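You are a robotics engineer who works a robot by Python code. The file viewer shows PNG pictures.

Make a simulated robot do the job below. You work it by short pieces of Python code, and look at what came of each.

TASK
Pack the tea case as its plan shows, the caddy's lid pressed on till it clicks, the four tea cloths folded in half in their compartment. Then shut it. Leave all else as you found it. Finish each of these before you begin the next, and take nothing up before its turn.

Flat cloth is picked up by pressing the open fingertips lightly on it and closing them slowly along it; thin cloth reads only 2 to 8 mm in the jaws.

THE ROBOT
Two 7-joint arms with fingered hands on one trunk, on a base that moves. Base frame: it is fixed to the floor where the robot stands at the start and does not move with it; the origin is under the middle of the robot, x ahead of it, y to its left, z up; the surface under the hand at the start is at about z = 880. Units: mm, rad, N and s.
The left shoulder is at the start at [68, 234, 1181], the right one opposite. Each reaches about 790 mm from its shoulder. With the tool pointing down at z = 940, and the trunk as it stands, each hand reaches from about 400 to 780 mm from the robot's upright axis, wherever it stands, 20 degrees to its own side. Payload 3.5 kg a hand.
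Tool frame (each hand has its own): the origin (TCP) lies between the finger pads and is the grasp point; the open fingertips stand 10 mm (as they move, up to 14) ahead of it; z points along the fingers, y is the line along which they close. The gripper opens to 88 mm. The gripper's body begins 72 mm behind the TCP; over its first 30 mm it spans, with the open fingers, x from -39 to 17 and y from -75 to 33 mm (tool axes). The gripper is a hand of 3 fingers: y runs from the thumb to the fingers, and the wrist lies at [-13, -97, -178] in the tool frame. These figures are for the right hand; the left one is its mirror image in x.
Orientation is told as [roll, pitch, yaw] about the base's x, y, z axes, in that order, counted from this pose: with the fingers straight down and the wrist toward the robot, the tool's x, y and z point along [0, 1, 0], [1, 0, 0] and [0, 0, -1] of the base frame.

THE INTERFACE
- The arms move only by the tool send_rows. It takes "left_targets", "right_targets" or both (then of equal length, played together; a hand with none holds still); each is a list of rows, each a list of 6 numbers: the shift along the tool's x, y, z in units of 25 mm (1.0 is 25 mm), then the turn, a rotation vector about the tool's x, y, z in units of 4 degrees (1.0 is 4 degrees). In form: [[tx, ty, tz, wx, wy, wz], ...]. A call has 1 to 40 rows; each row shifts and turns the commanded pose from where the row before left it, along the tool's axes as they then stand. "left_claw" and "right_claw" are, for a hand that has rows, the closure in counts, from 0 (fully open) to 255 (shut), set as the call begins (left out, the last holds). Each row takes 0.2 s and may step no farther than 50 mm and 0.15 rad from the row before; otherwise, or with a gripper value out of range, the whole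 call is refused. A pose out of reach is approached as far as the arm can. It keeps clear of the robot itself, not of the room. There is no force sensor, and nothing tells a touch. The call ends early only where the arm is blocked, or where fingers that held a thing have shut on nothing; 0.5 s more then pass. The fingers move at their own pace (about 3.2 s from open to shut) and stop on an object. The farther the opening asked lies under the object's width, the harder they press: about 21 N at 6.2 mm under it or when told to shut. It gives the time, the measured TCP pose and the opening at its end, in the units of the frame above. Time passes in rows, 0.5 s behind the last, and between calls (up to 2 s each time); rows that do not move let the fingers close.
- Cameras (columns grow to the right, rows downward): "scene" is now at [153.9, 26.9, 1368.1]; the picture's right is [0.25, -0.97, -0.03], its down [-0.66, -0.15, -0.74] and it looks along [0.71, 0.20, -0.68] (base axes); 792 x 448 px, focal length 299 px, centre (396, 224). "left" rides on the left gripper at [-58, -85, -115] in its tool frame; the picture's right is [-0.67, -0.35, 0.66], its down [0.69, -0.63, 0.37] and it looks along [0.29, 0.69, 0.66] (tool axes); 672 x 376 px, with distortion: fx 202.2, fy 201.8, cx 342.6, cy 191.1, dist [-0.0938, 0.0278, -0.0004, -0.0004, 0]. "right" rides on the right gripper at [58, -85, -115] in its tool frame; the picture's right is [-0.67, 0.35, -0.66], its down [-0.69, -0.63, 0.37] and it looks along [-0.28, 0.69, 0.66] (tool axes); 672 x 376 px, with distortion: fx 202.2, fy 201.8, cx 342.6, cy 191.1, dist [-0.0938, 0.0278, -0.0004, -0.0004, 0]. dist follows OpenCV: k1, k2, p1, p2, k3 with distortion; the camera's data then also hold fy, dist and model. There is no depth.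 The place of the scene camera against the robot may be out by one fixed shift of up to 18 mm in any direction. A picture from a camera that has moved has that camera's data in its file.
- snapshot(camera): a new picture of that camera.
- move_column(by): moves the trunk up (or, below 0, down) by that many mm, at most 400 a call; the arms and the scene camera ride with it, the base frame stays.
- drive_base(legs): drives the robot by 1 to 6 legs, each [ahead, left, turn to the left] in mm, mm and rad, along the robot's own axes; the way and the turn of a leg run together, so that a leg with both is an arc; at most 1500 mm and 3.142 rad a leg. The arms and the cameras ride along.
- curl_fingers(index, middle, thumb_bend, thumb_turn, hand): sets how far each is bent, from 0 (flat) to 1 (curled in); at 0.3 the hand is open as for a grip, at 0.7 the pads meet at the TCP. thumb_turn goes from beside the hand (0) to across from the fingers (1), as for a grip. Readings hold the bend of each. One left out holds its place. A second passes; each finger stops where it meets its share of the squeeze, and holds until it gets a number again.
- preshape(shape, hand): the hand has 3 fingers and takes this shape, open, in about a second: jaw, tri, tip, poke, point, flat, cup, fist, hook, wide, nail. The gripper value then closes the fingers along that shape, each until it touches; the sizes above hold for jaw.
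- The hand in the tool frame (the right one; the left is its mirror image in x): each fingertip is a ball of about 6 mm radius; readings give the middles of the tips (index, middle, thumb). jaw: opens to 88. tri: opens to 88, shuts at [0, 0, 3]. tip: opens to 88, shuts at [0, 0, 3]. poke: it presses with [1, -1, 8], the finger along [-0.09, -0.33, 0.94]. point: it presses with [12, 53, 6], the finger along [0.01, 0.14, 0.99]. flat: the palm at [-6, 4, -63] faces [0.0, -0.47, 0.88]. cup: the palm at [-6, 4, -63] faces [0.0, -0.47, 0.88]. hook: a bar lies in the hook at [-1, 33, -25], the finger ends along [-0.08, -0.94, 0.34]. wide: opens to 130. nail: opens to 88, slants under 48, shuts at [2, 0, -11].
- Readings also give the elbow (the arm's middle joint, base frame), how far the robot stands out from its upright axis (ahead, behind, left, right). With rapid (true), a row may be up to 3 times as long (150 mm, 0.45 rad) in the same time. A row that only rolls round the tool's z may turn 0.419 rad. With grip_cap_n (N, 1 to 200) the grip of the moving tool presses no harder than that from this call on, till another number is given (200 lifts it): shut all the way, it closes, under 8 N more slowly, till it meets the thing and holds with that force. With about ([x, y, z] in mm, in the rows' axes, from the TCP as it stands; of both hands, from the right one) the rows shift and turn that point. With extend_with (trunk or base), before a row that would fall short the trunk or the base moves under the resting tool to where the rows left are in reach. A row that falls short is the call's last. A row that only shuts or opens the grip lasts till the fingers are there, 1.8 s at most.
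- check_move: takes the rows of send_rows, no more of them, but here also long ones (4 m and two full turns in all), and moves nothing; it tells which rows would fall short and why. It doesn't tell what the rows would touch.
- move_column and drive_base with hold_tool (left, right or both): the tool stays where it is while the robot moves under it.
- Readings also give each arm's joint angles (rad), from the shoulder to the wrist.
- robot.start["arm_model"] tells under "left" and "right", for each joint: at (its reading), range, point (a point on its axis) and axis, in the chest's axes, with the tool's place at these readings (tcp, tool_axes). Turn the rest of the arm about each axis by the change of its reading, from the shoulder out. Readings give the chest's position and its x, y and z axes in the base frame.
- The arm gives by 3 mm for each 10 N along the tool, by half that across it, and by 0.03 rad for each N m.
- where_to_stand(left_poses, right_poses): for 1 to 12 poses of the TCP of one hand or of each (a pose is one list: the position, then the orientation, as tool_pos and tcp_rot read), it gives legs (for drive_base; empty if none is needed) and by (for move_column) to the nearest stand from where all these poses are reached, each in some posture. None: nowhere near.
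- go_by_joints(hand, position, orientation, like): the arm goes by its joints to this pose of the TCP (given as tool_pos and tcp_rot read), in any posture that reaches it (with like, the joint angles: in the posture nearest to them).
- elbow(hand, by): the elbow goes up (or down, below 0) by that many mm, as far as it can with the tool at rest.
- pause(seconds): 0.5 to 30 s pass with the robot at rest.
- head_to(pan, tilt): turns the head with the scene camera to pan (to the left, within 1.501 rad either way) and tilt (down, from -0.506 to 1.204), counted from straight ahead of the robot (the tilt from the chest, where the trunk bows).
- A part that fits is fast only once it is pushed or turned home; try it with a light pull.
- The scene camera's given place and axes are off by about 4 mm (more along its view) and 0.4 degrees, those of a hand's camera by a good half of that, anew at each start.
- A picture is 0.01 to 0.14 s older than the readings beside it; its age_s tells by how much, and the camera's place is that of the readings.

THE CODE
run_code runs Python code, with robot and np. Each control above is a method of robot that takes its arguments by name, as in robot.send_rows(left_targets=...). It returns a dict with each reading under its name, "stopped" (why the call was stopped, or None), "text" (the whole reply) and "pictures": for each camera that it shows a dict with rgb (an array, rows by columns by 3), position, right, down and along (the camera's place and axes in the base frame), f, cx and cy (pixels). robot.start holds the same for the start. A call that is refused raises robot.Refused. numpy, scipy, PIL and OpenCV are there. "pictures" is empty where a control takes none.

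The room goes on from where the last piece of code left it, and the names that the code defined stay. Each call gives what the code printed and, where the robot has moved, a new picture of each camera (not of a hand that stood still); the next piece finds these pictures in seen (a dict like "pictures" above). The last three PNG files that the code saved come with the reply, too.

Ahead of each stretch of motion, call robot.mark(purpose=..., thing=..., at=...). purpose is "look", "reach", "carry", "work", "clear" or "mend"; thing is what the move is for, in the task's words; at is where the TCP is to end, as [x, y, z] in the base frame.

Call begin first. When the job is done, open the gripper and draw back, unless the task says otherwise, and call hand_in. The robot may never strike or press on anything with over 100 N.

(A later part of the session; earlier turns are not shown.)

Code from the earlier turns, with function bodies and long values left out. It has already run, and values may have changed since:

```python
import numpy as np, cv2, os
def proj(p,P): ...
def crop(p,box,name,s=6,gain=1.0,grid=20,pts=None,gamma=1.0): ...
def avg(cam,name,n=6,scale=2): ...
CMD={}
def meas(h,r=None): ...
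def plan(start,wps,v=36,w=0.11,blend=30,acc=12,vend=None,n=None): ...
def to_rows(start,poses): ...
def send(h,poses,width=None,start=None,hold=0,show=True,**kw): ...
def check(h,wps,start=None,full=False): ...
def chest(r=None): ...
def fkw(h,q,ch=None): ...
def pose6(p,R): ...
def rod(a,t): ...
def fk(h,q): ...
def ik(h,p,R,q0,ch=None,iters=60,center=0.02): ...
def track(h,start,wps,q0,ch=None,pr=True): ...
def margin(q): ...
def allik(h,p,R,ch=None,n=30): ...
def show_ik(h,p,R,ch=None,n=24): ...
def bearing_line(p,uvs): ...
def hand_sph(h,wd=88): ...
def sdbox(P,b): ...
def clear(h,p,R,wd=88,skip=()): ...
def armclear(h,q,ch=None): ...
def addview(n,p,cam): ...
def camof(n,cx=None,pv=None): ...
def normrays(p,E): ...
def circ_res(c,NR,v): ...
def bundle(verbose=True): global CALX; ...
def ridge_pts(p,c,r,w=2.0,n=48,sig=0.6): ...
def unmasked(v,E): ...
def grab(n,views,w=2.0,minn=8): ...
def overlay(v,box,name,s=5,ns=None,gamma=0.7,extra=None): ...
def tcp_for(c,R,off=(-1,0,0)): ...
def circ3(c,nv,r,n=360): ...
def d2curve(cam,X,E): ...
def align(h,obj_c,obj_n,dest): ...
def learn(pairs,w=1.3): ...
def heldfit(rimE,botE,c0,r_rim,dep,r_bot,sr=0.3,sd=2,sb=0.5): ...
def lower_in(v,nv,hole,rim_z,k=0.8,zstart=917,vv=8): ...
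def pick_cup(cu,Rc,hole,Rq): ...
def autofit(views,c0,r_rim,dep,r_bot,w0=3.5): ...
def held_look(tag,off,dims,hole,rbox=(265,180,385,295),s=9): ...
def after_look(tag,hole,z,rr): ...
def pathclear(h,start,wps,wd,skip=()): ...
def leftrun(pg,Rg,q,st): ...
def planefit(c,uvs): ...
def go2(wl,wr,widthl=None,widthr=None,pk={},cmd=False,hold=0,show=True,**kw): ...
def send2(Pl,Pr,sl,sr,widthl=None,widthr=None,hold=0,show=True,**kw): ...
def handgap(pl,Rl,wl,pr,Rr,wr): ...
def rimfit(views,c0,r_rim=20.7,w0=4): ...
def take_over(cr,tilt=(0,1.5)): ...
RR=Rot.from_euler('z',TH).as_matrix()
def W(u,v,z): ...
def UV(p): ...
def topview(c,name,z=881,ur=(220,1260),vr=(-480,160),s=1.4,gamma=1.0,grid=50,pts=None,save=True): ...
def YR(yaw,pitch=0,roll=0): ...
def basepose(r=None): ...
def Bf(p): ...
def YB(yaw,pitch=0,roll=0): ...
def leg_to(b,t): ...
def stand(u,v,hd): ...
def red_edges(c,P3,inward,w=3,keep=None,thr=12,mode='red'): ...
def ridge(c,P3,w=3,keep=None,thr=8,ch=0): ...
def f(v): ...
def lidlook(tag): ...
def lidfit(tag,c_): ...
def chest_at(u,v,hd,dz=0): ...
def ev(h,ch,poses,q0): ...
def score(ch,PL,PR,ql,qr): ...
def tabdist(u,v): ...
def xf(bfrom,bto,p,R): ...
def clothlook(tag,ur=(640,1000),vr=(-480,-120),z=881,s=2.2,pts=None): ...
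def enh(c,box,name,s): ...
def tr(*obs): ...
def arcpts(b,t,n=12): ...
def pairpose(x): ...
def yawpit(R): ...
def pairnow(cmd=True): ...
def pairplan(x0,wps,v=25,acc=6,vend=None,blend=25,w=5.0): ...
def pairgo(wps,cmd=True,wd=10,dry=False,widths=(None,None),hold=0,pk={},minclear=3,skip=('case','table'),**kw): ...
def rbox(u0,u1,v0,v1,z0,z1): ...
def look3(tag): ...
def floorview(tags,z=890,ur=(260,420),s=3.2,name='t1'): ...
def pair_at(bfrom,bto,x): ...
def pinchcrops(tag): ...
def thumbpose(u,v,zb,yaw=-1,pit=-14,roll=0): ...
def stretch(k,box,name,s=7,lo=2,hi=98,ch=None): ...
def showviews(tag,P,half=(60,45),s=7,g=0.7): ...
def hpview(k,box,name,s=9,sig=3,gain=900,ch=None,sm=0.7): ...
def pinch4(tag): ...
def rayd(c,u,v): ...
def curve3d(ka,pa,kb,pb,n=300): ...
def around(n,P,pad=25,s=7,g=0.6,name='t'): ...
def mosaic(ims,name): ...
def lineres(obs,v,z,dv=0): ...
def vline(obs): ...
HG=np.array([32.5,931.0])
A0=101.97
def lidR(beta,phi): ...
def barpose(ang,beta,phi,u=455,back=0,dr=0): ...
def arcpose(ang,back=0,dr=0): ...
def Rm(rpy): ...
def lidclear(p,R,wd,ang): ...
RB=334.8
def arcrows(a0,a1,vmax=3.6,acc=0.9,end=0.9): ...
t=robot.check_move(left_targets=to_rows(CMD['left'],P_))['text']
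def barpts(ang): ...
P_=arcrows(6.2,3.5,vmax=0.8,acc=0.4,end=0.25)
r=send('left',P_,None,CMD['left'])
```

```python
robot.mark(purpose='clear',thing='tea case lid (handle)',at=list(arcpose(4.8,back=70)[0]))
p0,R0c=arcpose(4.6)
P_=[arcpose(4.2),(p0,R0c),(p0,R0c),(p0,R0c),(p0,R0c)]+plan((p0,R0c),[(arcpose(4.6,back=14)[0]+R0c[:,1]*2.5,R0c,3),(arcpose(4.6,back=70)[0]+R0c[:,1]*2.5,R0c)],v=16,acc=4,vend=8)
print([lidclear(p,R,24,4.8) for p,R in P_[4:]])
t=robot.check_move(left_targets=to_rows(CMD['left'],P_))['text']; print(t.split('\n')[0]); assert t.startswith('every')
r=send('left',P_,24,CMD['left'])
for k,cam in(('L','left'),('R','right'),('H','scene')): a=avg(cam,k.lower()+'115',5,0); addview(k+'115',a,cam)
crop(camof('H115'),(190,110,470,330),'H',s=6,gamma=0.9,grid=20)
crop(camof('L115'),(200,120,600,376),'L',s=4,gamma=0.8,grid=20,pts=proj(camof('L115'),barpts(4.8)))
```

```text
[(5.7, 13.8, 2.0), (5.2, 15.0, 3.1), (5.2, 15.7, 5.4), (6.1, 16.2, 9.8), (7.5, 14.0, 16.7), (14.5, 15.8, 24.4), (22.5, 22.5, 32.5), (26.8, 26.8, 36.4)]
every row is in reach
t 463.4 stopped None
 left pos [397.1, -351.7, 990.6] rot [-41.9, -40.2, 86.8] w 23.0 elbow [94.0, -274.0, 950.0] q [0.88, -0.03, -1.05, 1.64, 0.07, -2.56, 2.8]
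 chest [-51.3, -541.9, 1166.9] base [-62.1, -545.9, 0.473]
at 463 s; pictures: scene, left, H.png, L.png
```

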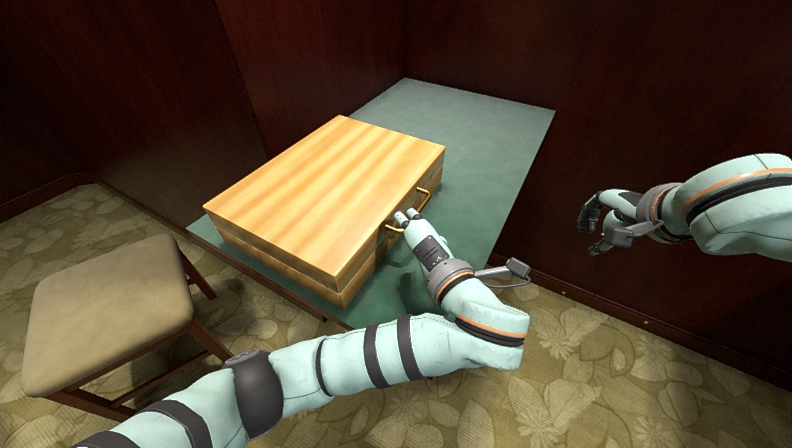

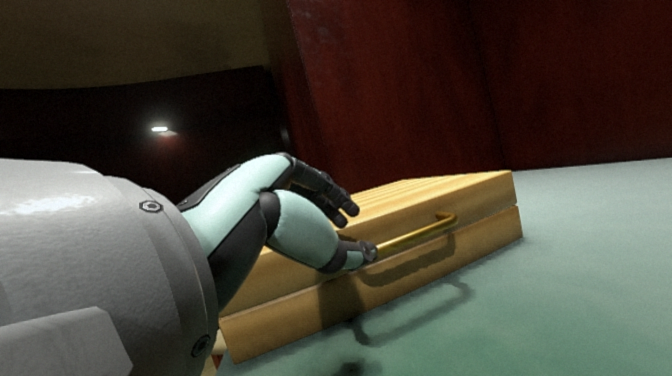

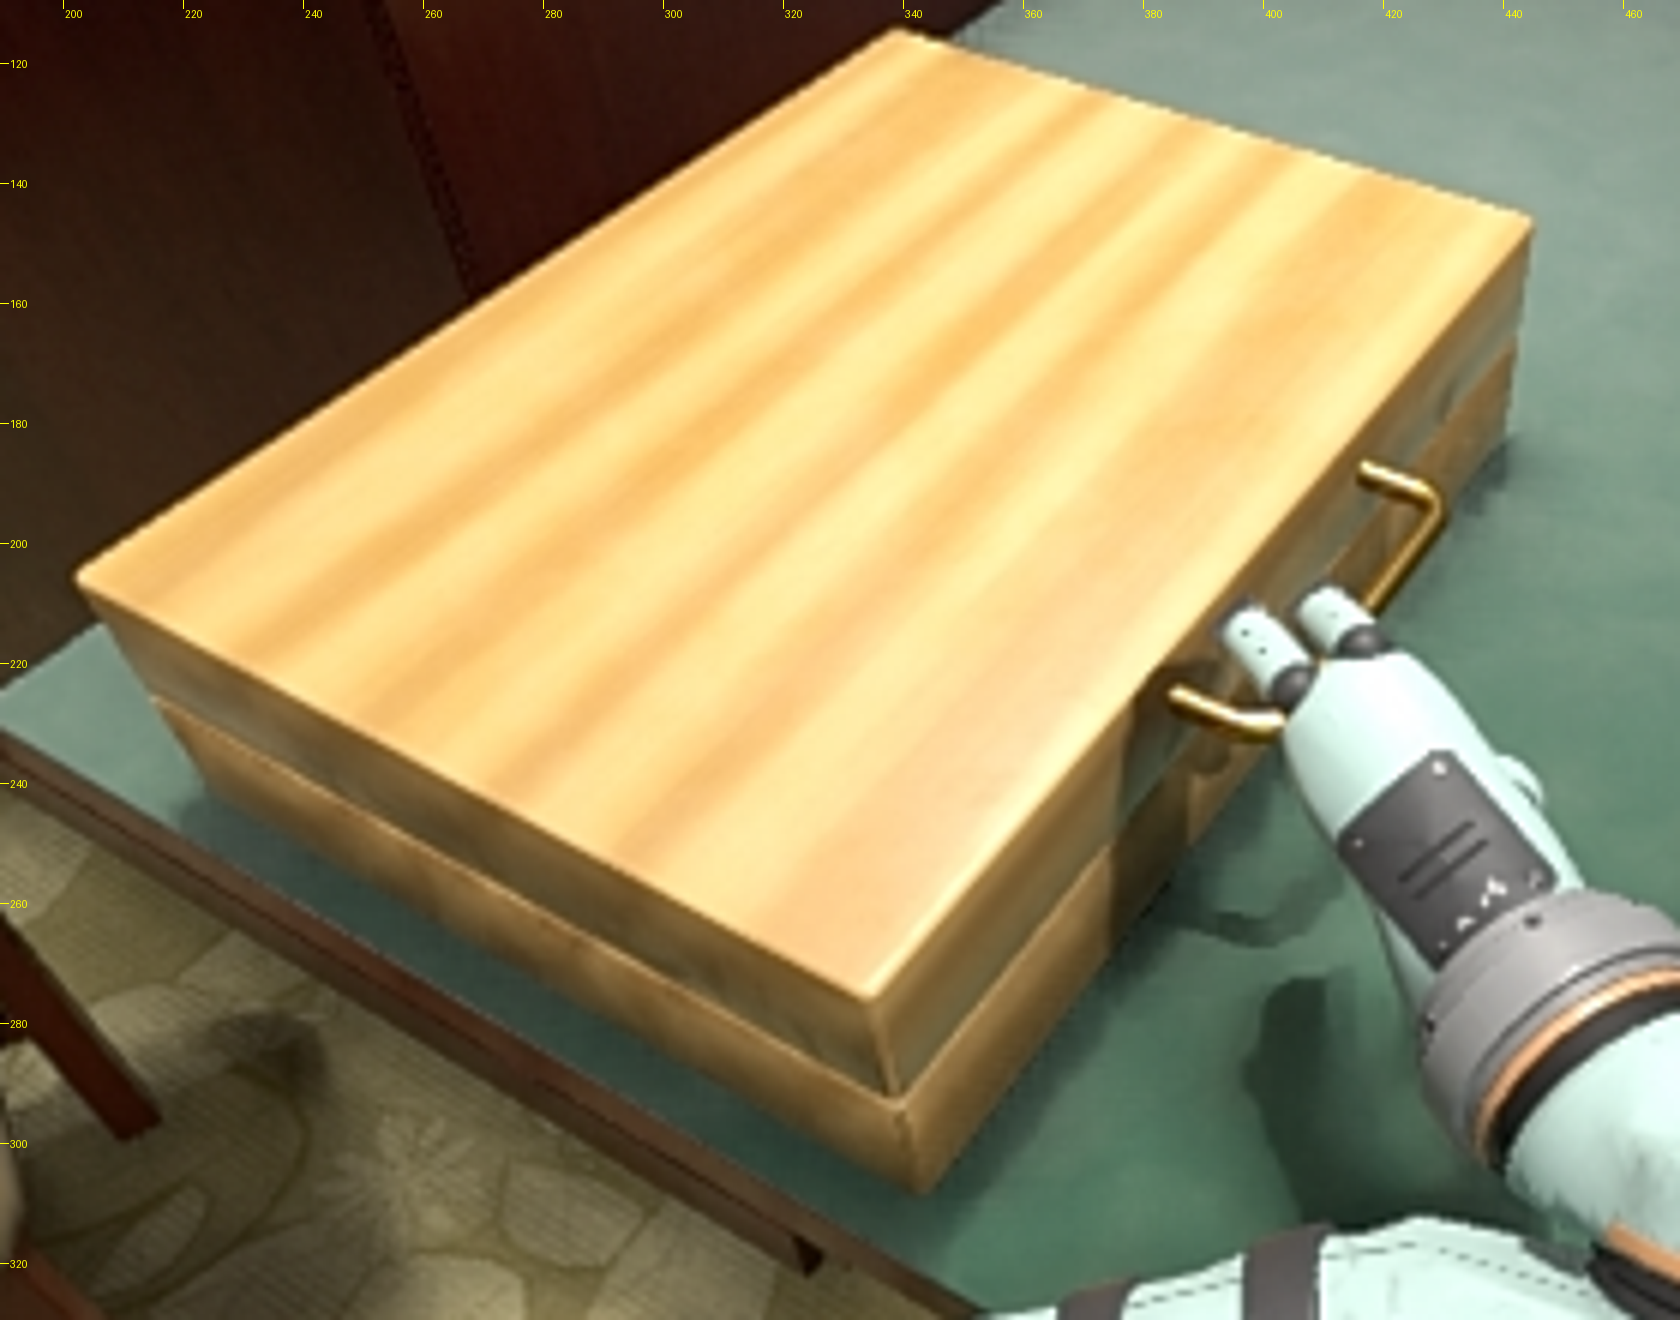

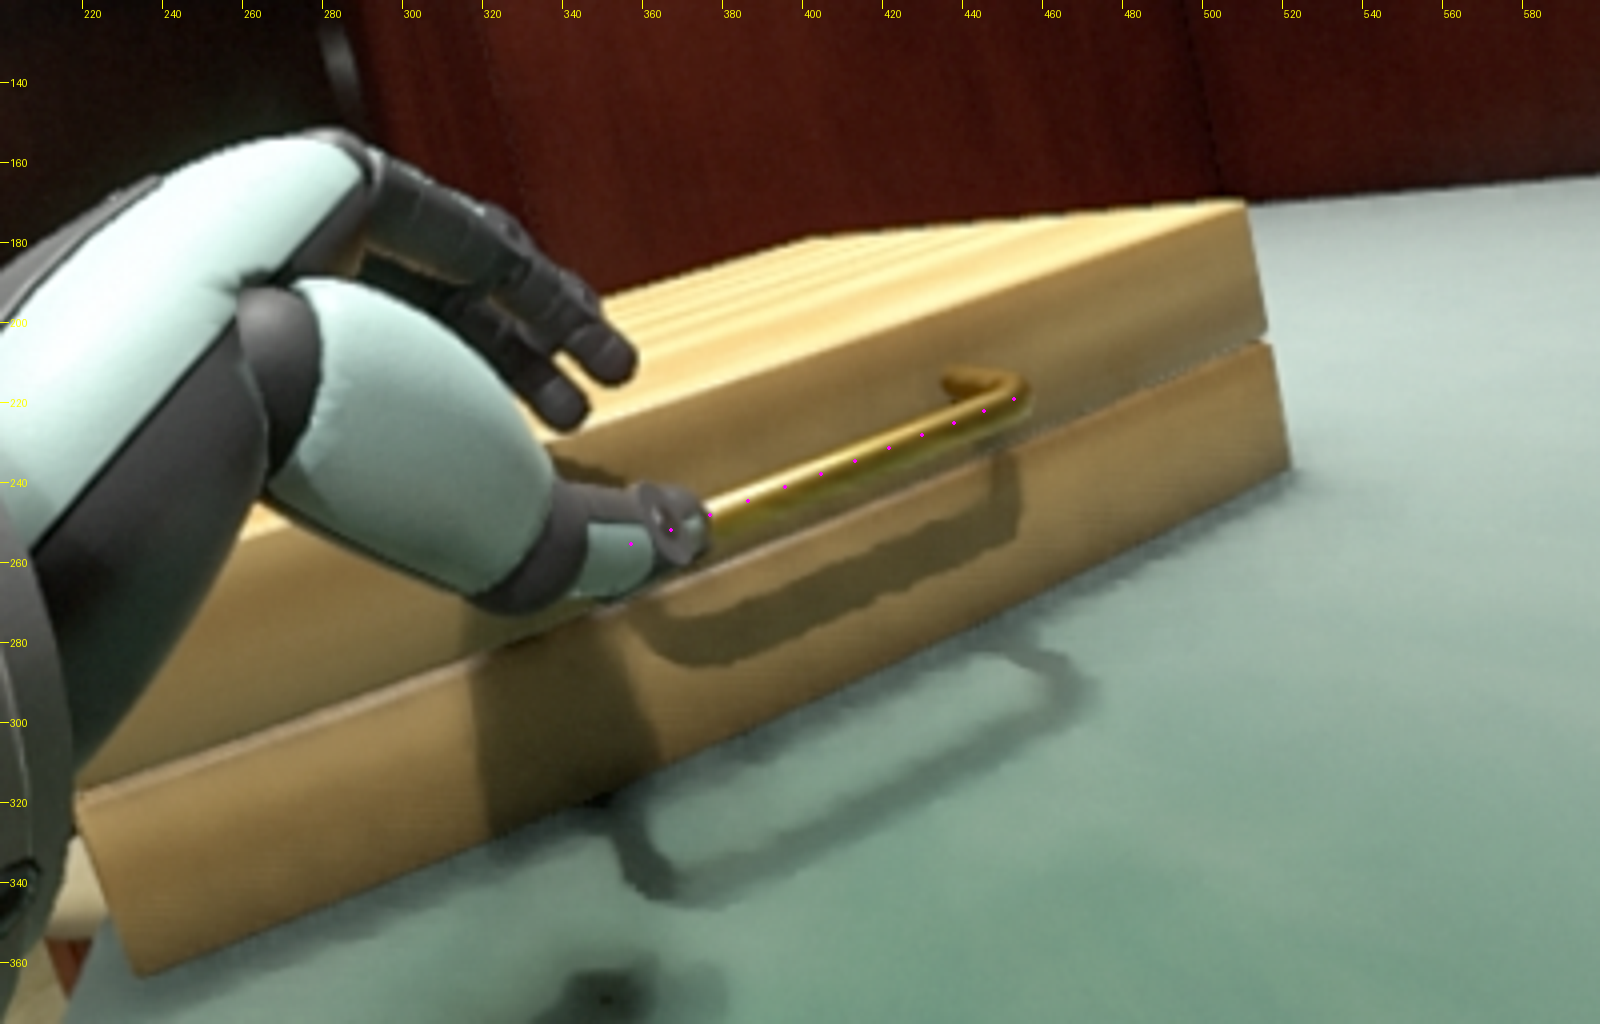

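```python
print(CMD)
print(meas('left'), meas('right'))
```

```text
{'right': (array([ 486.849, -598.564, 1000.   ]), array([[-0.371,  0.925,  0.081],
       [ 0.929,  0.369,  0.032],
       [ 0.   ,  0.087, -0.996]])), 'left': (array([ 396.892, -351.659,  991.151]), array([[-0.718,  0.043,  0.695],
       [ 0.472,  0.764,  0.44 ],
       [-0.512,  0.644, -0.569]]))}
(array([ 397.1, -351.7,  990.6]), array([[-0.719,  0.043,  0.693],
       [ 0.472,  0.762,  0.443],
       [-0.51 ,  0.646, -0.568]])) (array([ 487. , -599.2,  998.9]), array([[-0.372,  0.925,  0.078],
       [ 0.928,  0.37 ,  0.039],
       [ 0.007,  0.087, -0.996]]))
at 463 s; pictures: none, as the robot has not moved
```

```python
p0,R0=CMD['left']
print(UV(p0), RR.T@R0[:,2])
wps=[(p0-35*R0[:,2]+np.array([0,0,15.]),R0),(W(375,-350,1090),R0)]
for w in wps: print(UV(w[0]))
check('left',wps,CMD['left'])
from PIL import Image
s=robot.snapshot(camera='scene'); Image.fromarray(s['pictures']['scene']['rgb']).resize((1584,896),Image.LANCZOS).save('s_fin0.png')
s=robot.snapshot(camera='left'); Image.fromarray(s['pictures']['left']['rgb']).resize((1344,752),Image.LANCZOS).save('l_fin0.png')
print(s['text'])
```

```text
[ 416.19  -328.592  991.151] [ 0.669  0.479 -0.569]
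[ 392.771 -345.34  1026.052]
[ 375. -350. 1090.]
every row is in reach
left fingertips at the last pose, as now bent (base frame): [[362.0, -358.0, 1101.0], [351.0, -351.0, 1094.0], [356.0, -384.0, 1076.0]]
taken
at 463 s; pictures: scene, s_fin0.png, l_fin0.png
```

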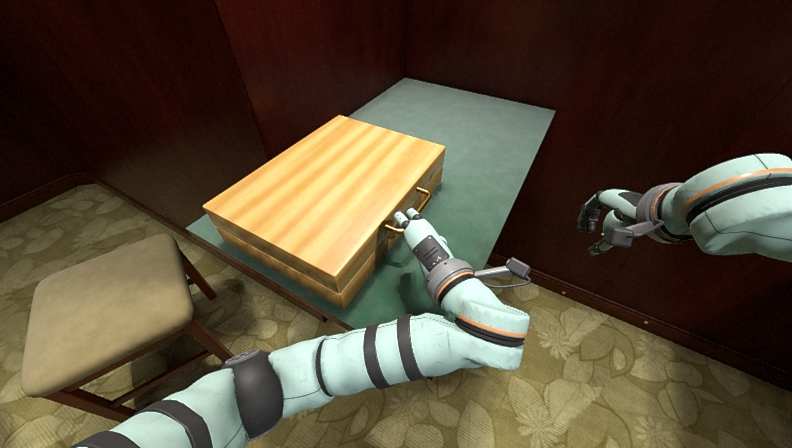

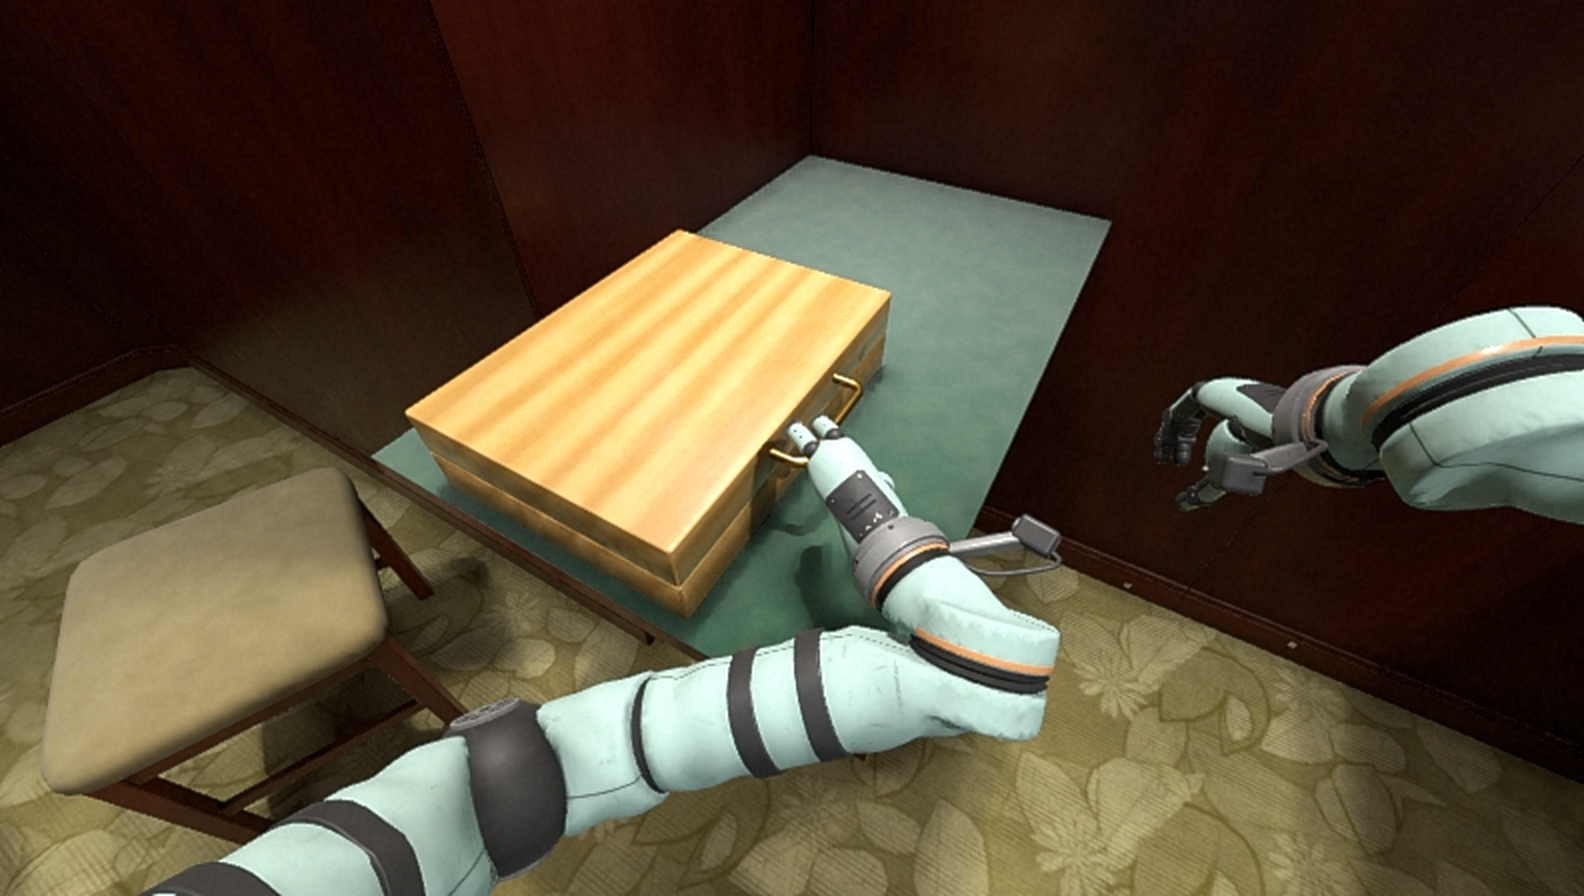

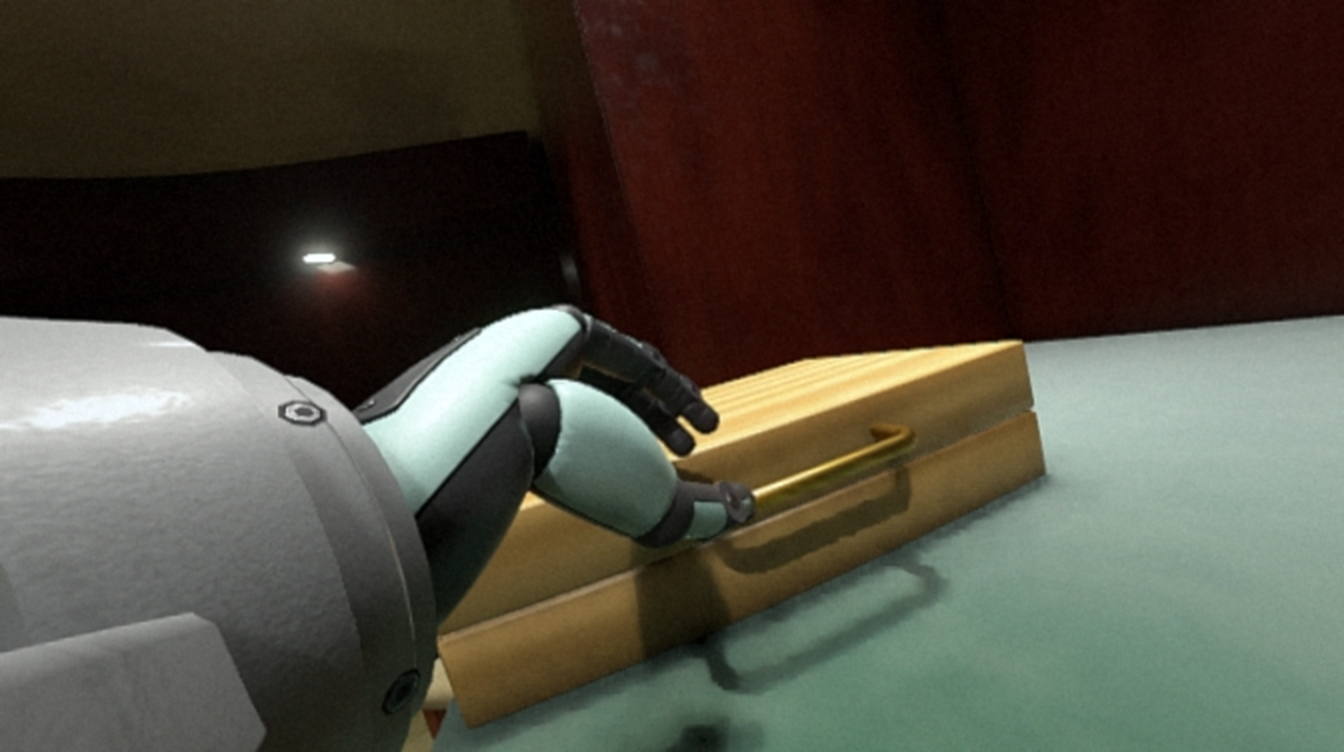

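```python
Pl=plan(CMD['left'],wps)
Pr=[CMD['right']]*len(Pl)
print(len(Pl))
robot.mark(purpose='clear',thing='tea case',at=[float(x) for x in wps[-1][0]])
r=send2(Pl,Pr,CMD['left'],CMD['right'],widthl=88,widthr=88,hold=2)
print(r['text'])
```

```text
6
t 465.0 stopped None
 left pos [354.8, -370.9, 1089.8] rot [-41.9, -40.2, 86.7] w 82.7 elbow [108.0, -305.0, 962.0] q [0.92, -0.14, -0.94, 1.88, 0.12, -2.81, 2.62]
 right pos [486.9, -599.2, 999.0] rot [0.4, -5.0, 21.8] w 85.1 elbow [324.0, -933.0, 1192.0] q [0.92, 1.57, -0.79, 2.31, 1.31, -1.4, 1.65]
 chest [-51.3, -541.9, 1166.4] base [-62.1, -545.9, 0.473]
t: 465.0
left_tool_pos: [354.8, -370.9, 1089.8]
left_tcp_rot: [-0.731, -0.702, 1.513]
left_width: 82.7
left_shape: jaw
left_bend: [0.3, 0.3, 0.34, 0.97]
left_fingertips: [[-4.8, 48.5, 2.2], [10.0, 50.1, 4.1], [0.3, -49.9, 2.0]]
left_joint angles: [0.925, -0.145, -0.937, 1.88, 0.117, -2.812, 2.625]
left_elbow: [108.0, -305.0, 962.0]
right_tool_pos: [486.9, -599.2, 999.0]
right_tcp_rot: [0.007, -0.087, 0.381]
right_width: 85.1
right_shape: jaw
right_bend: [0.3, 0.3, 0.27, 0.97]
right_fingertips: [[4.5, 49.5, 1.6], [-8.4, 50.7, 3.5], [0.0, -50.2, 0.6]]
right_joint angles: [0.923, 1.569, -0.791, 2.309, 1.314, -1.396, 1.648]
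right_elbow: [324.0, -933.0, 1192.0]
left joints allow a turn about the tool's z of: [4.712, -0.175]
right joints allow a turn about the tool's z of: [0.873, -2.443]
trunk travel left (down, up): [-243.0, 211.0]
robot x, y, heading: [-62.1, -545.9, 0.473]
stands out: [520.0, 260.0, 310.0, 590.0]
chest position: [-51.3, -541.9, 1166.4]
chest axes: [[0.8836, 0.452, -0.1218], [-0.4552, 0.8904, 0.0018], [0.1093, 0.0539, 0.9925]]
head pan, tilt: [0.002, 0.682]
at 465 s; pictures: scene, right, left
```

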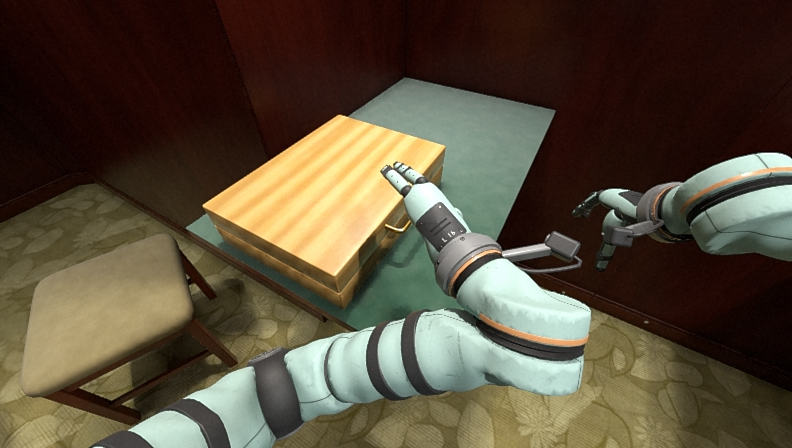

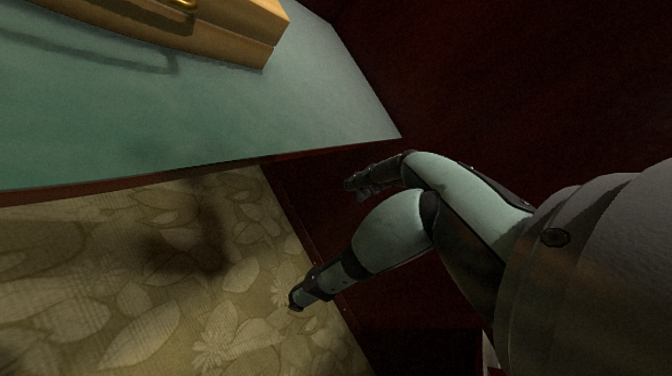

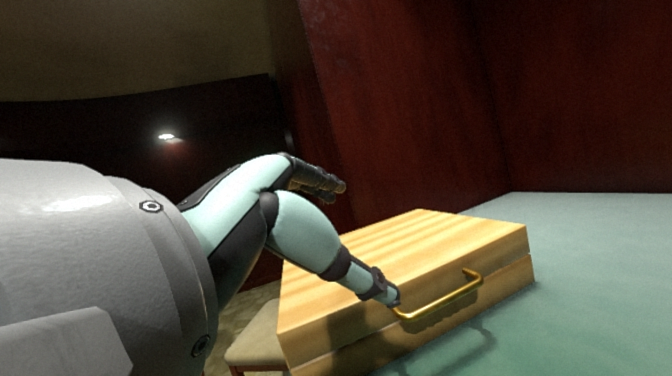

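```python
def av(cam,n=4):
    return np.mean([robot.snapshot(camera=cam)['pictures'][cam]['rgb'].astype(float) for _ in range(n)],0).astype(np.uint8)
a=av('scene'); Image.fromarray(a).crop((180,100,470,330)).resize((1450,1150),Image.LANCZOS).save('fin_s.png')
a=av('left'); Image.fromarray(a).crop((260,190,560,376)).resize((1500,930),Image.LANCZOS).save('fin_l.png')
a=av('right'); Image.fromarray(a).crop((0,0,330,110)).resize((1650,550),Image.LANCZOS).save('fin_r.png')
```

```text
at 465 s; pictures: fin_s.png, fin_l.png, fin_r.png
```

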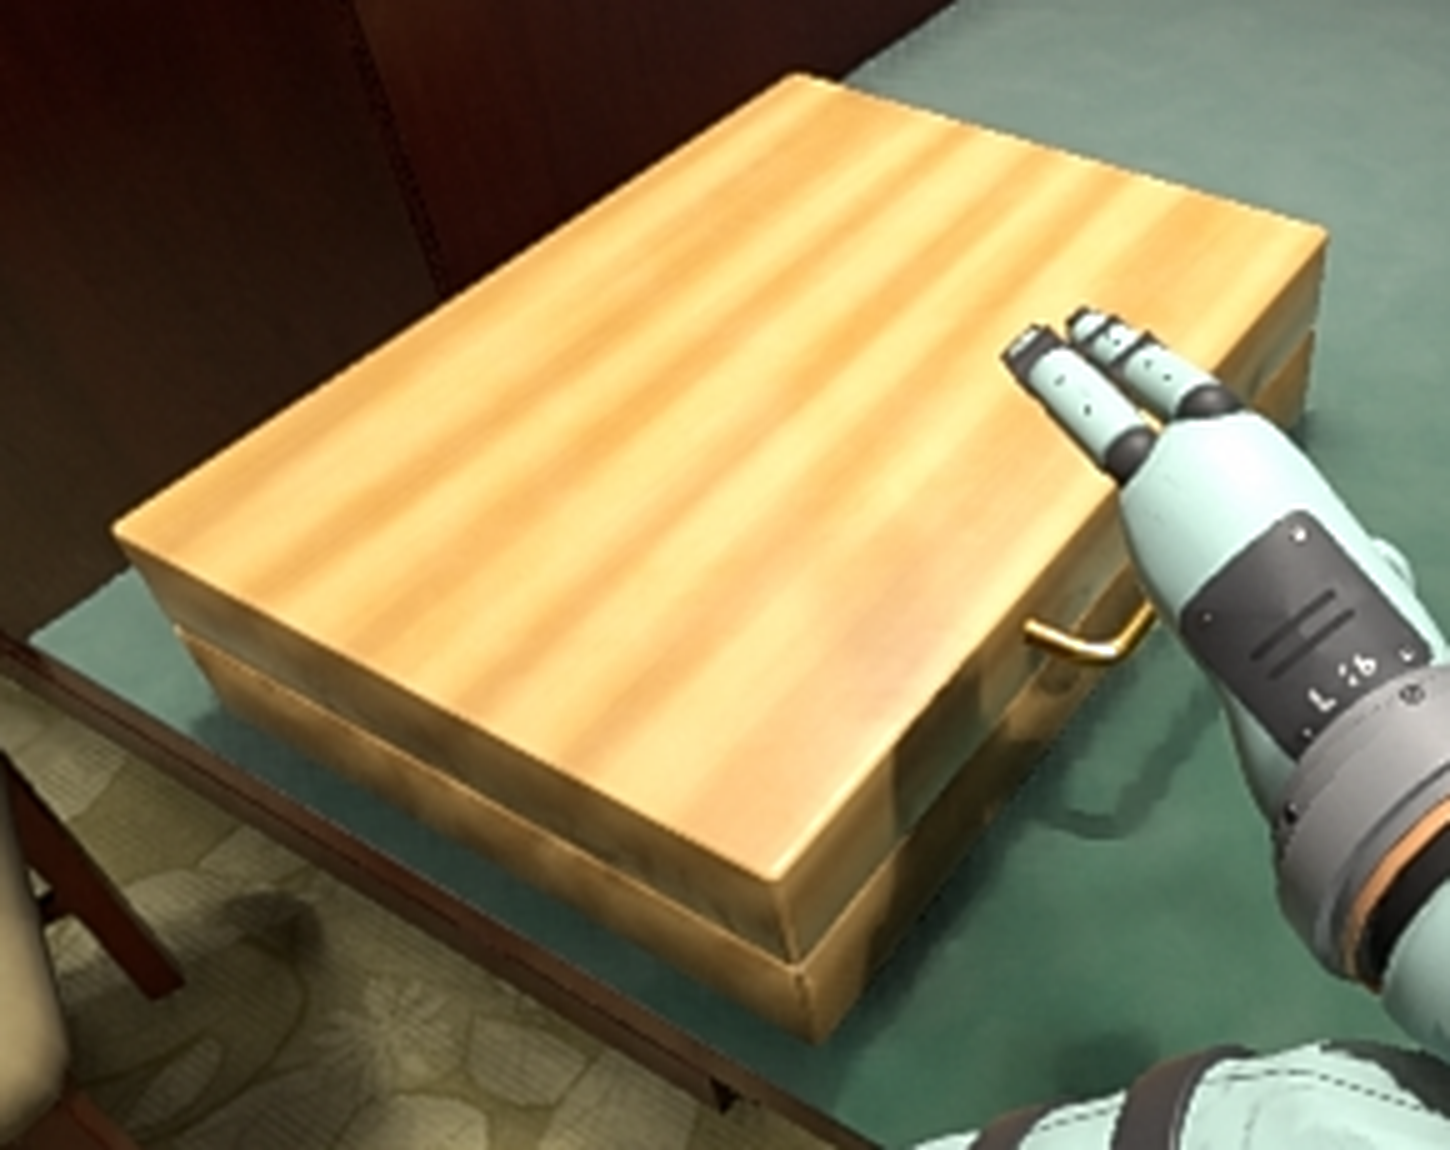

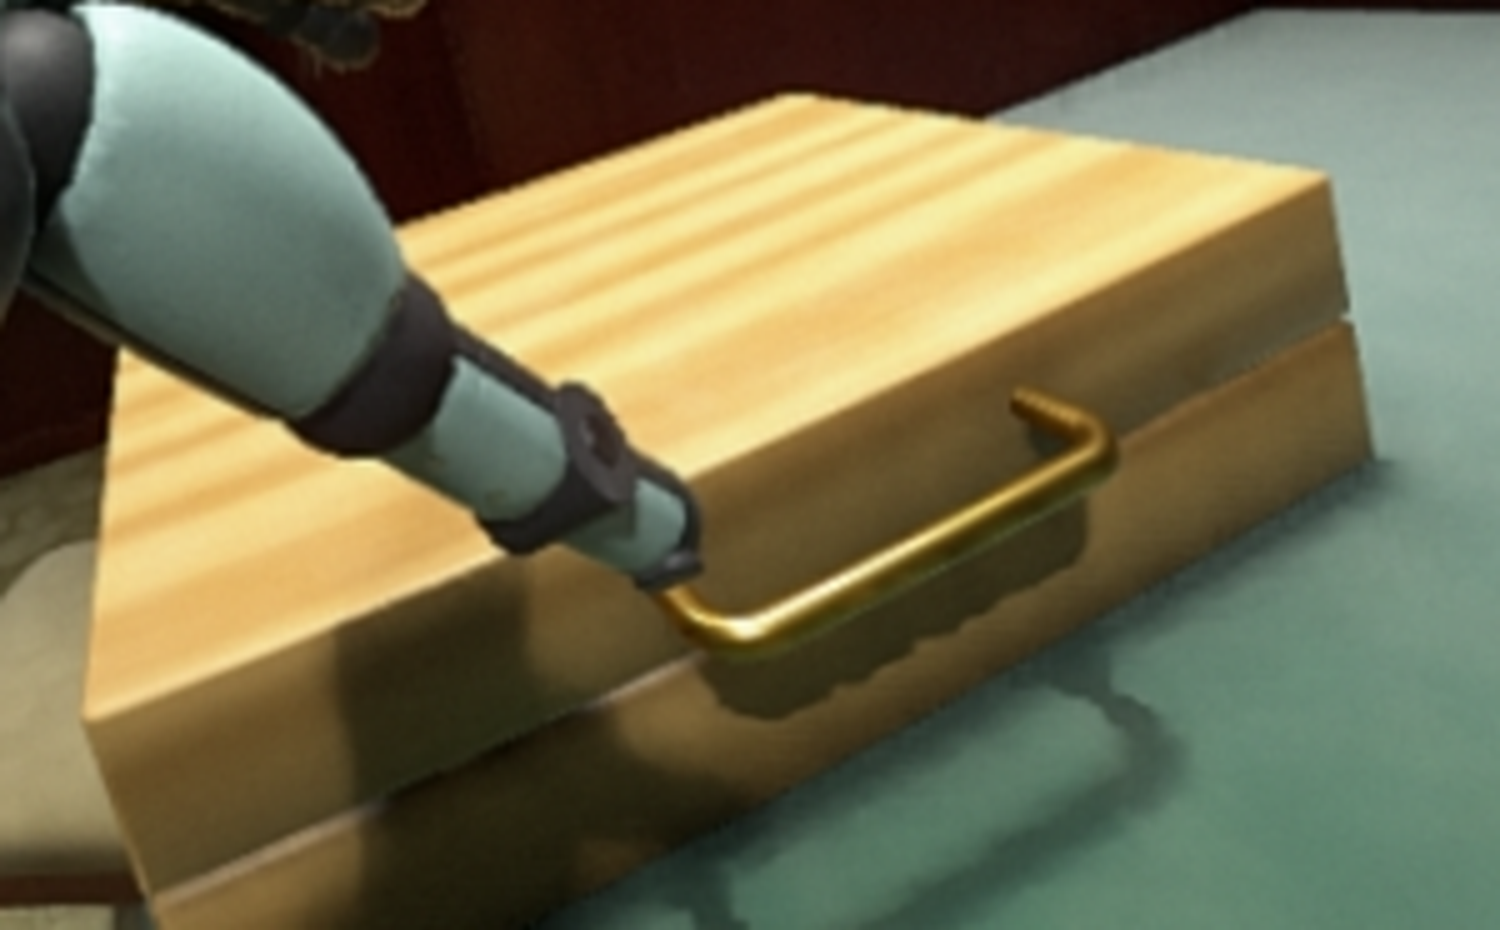

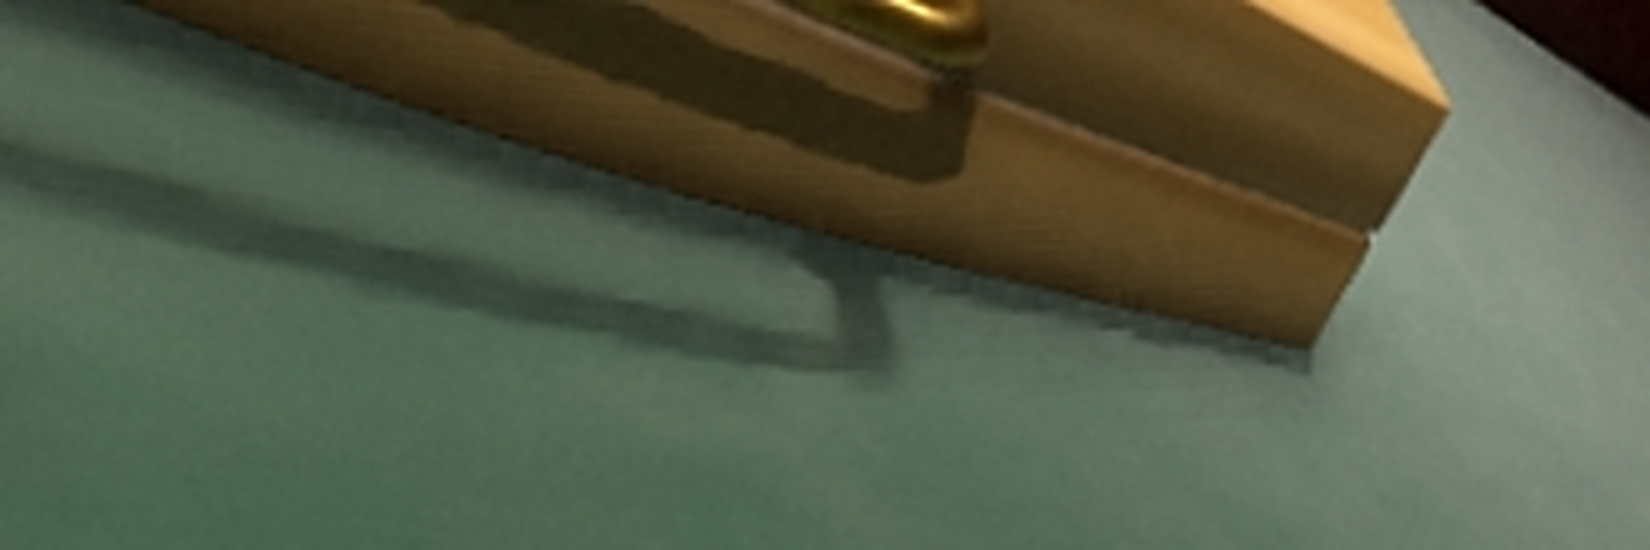

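Request:
hand_in()

```text
Handed in.
```

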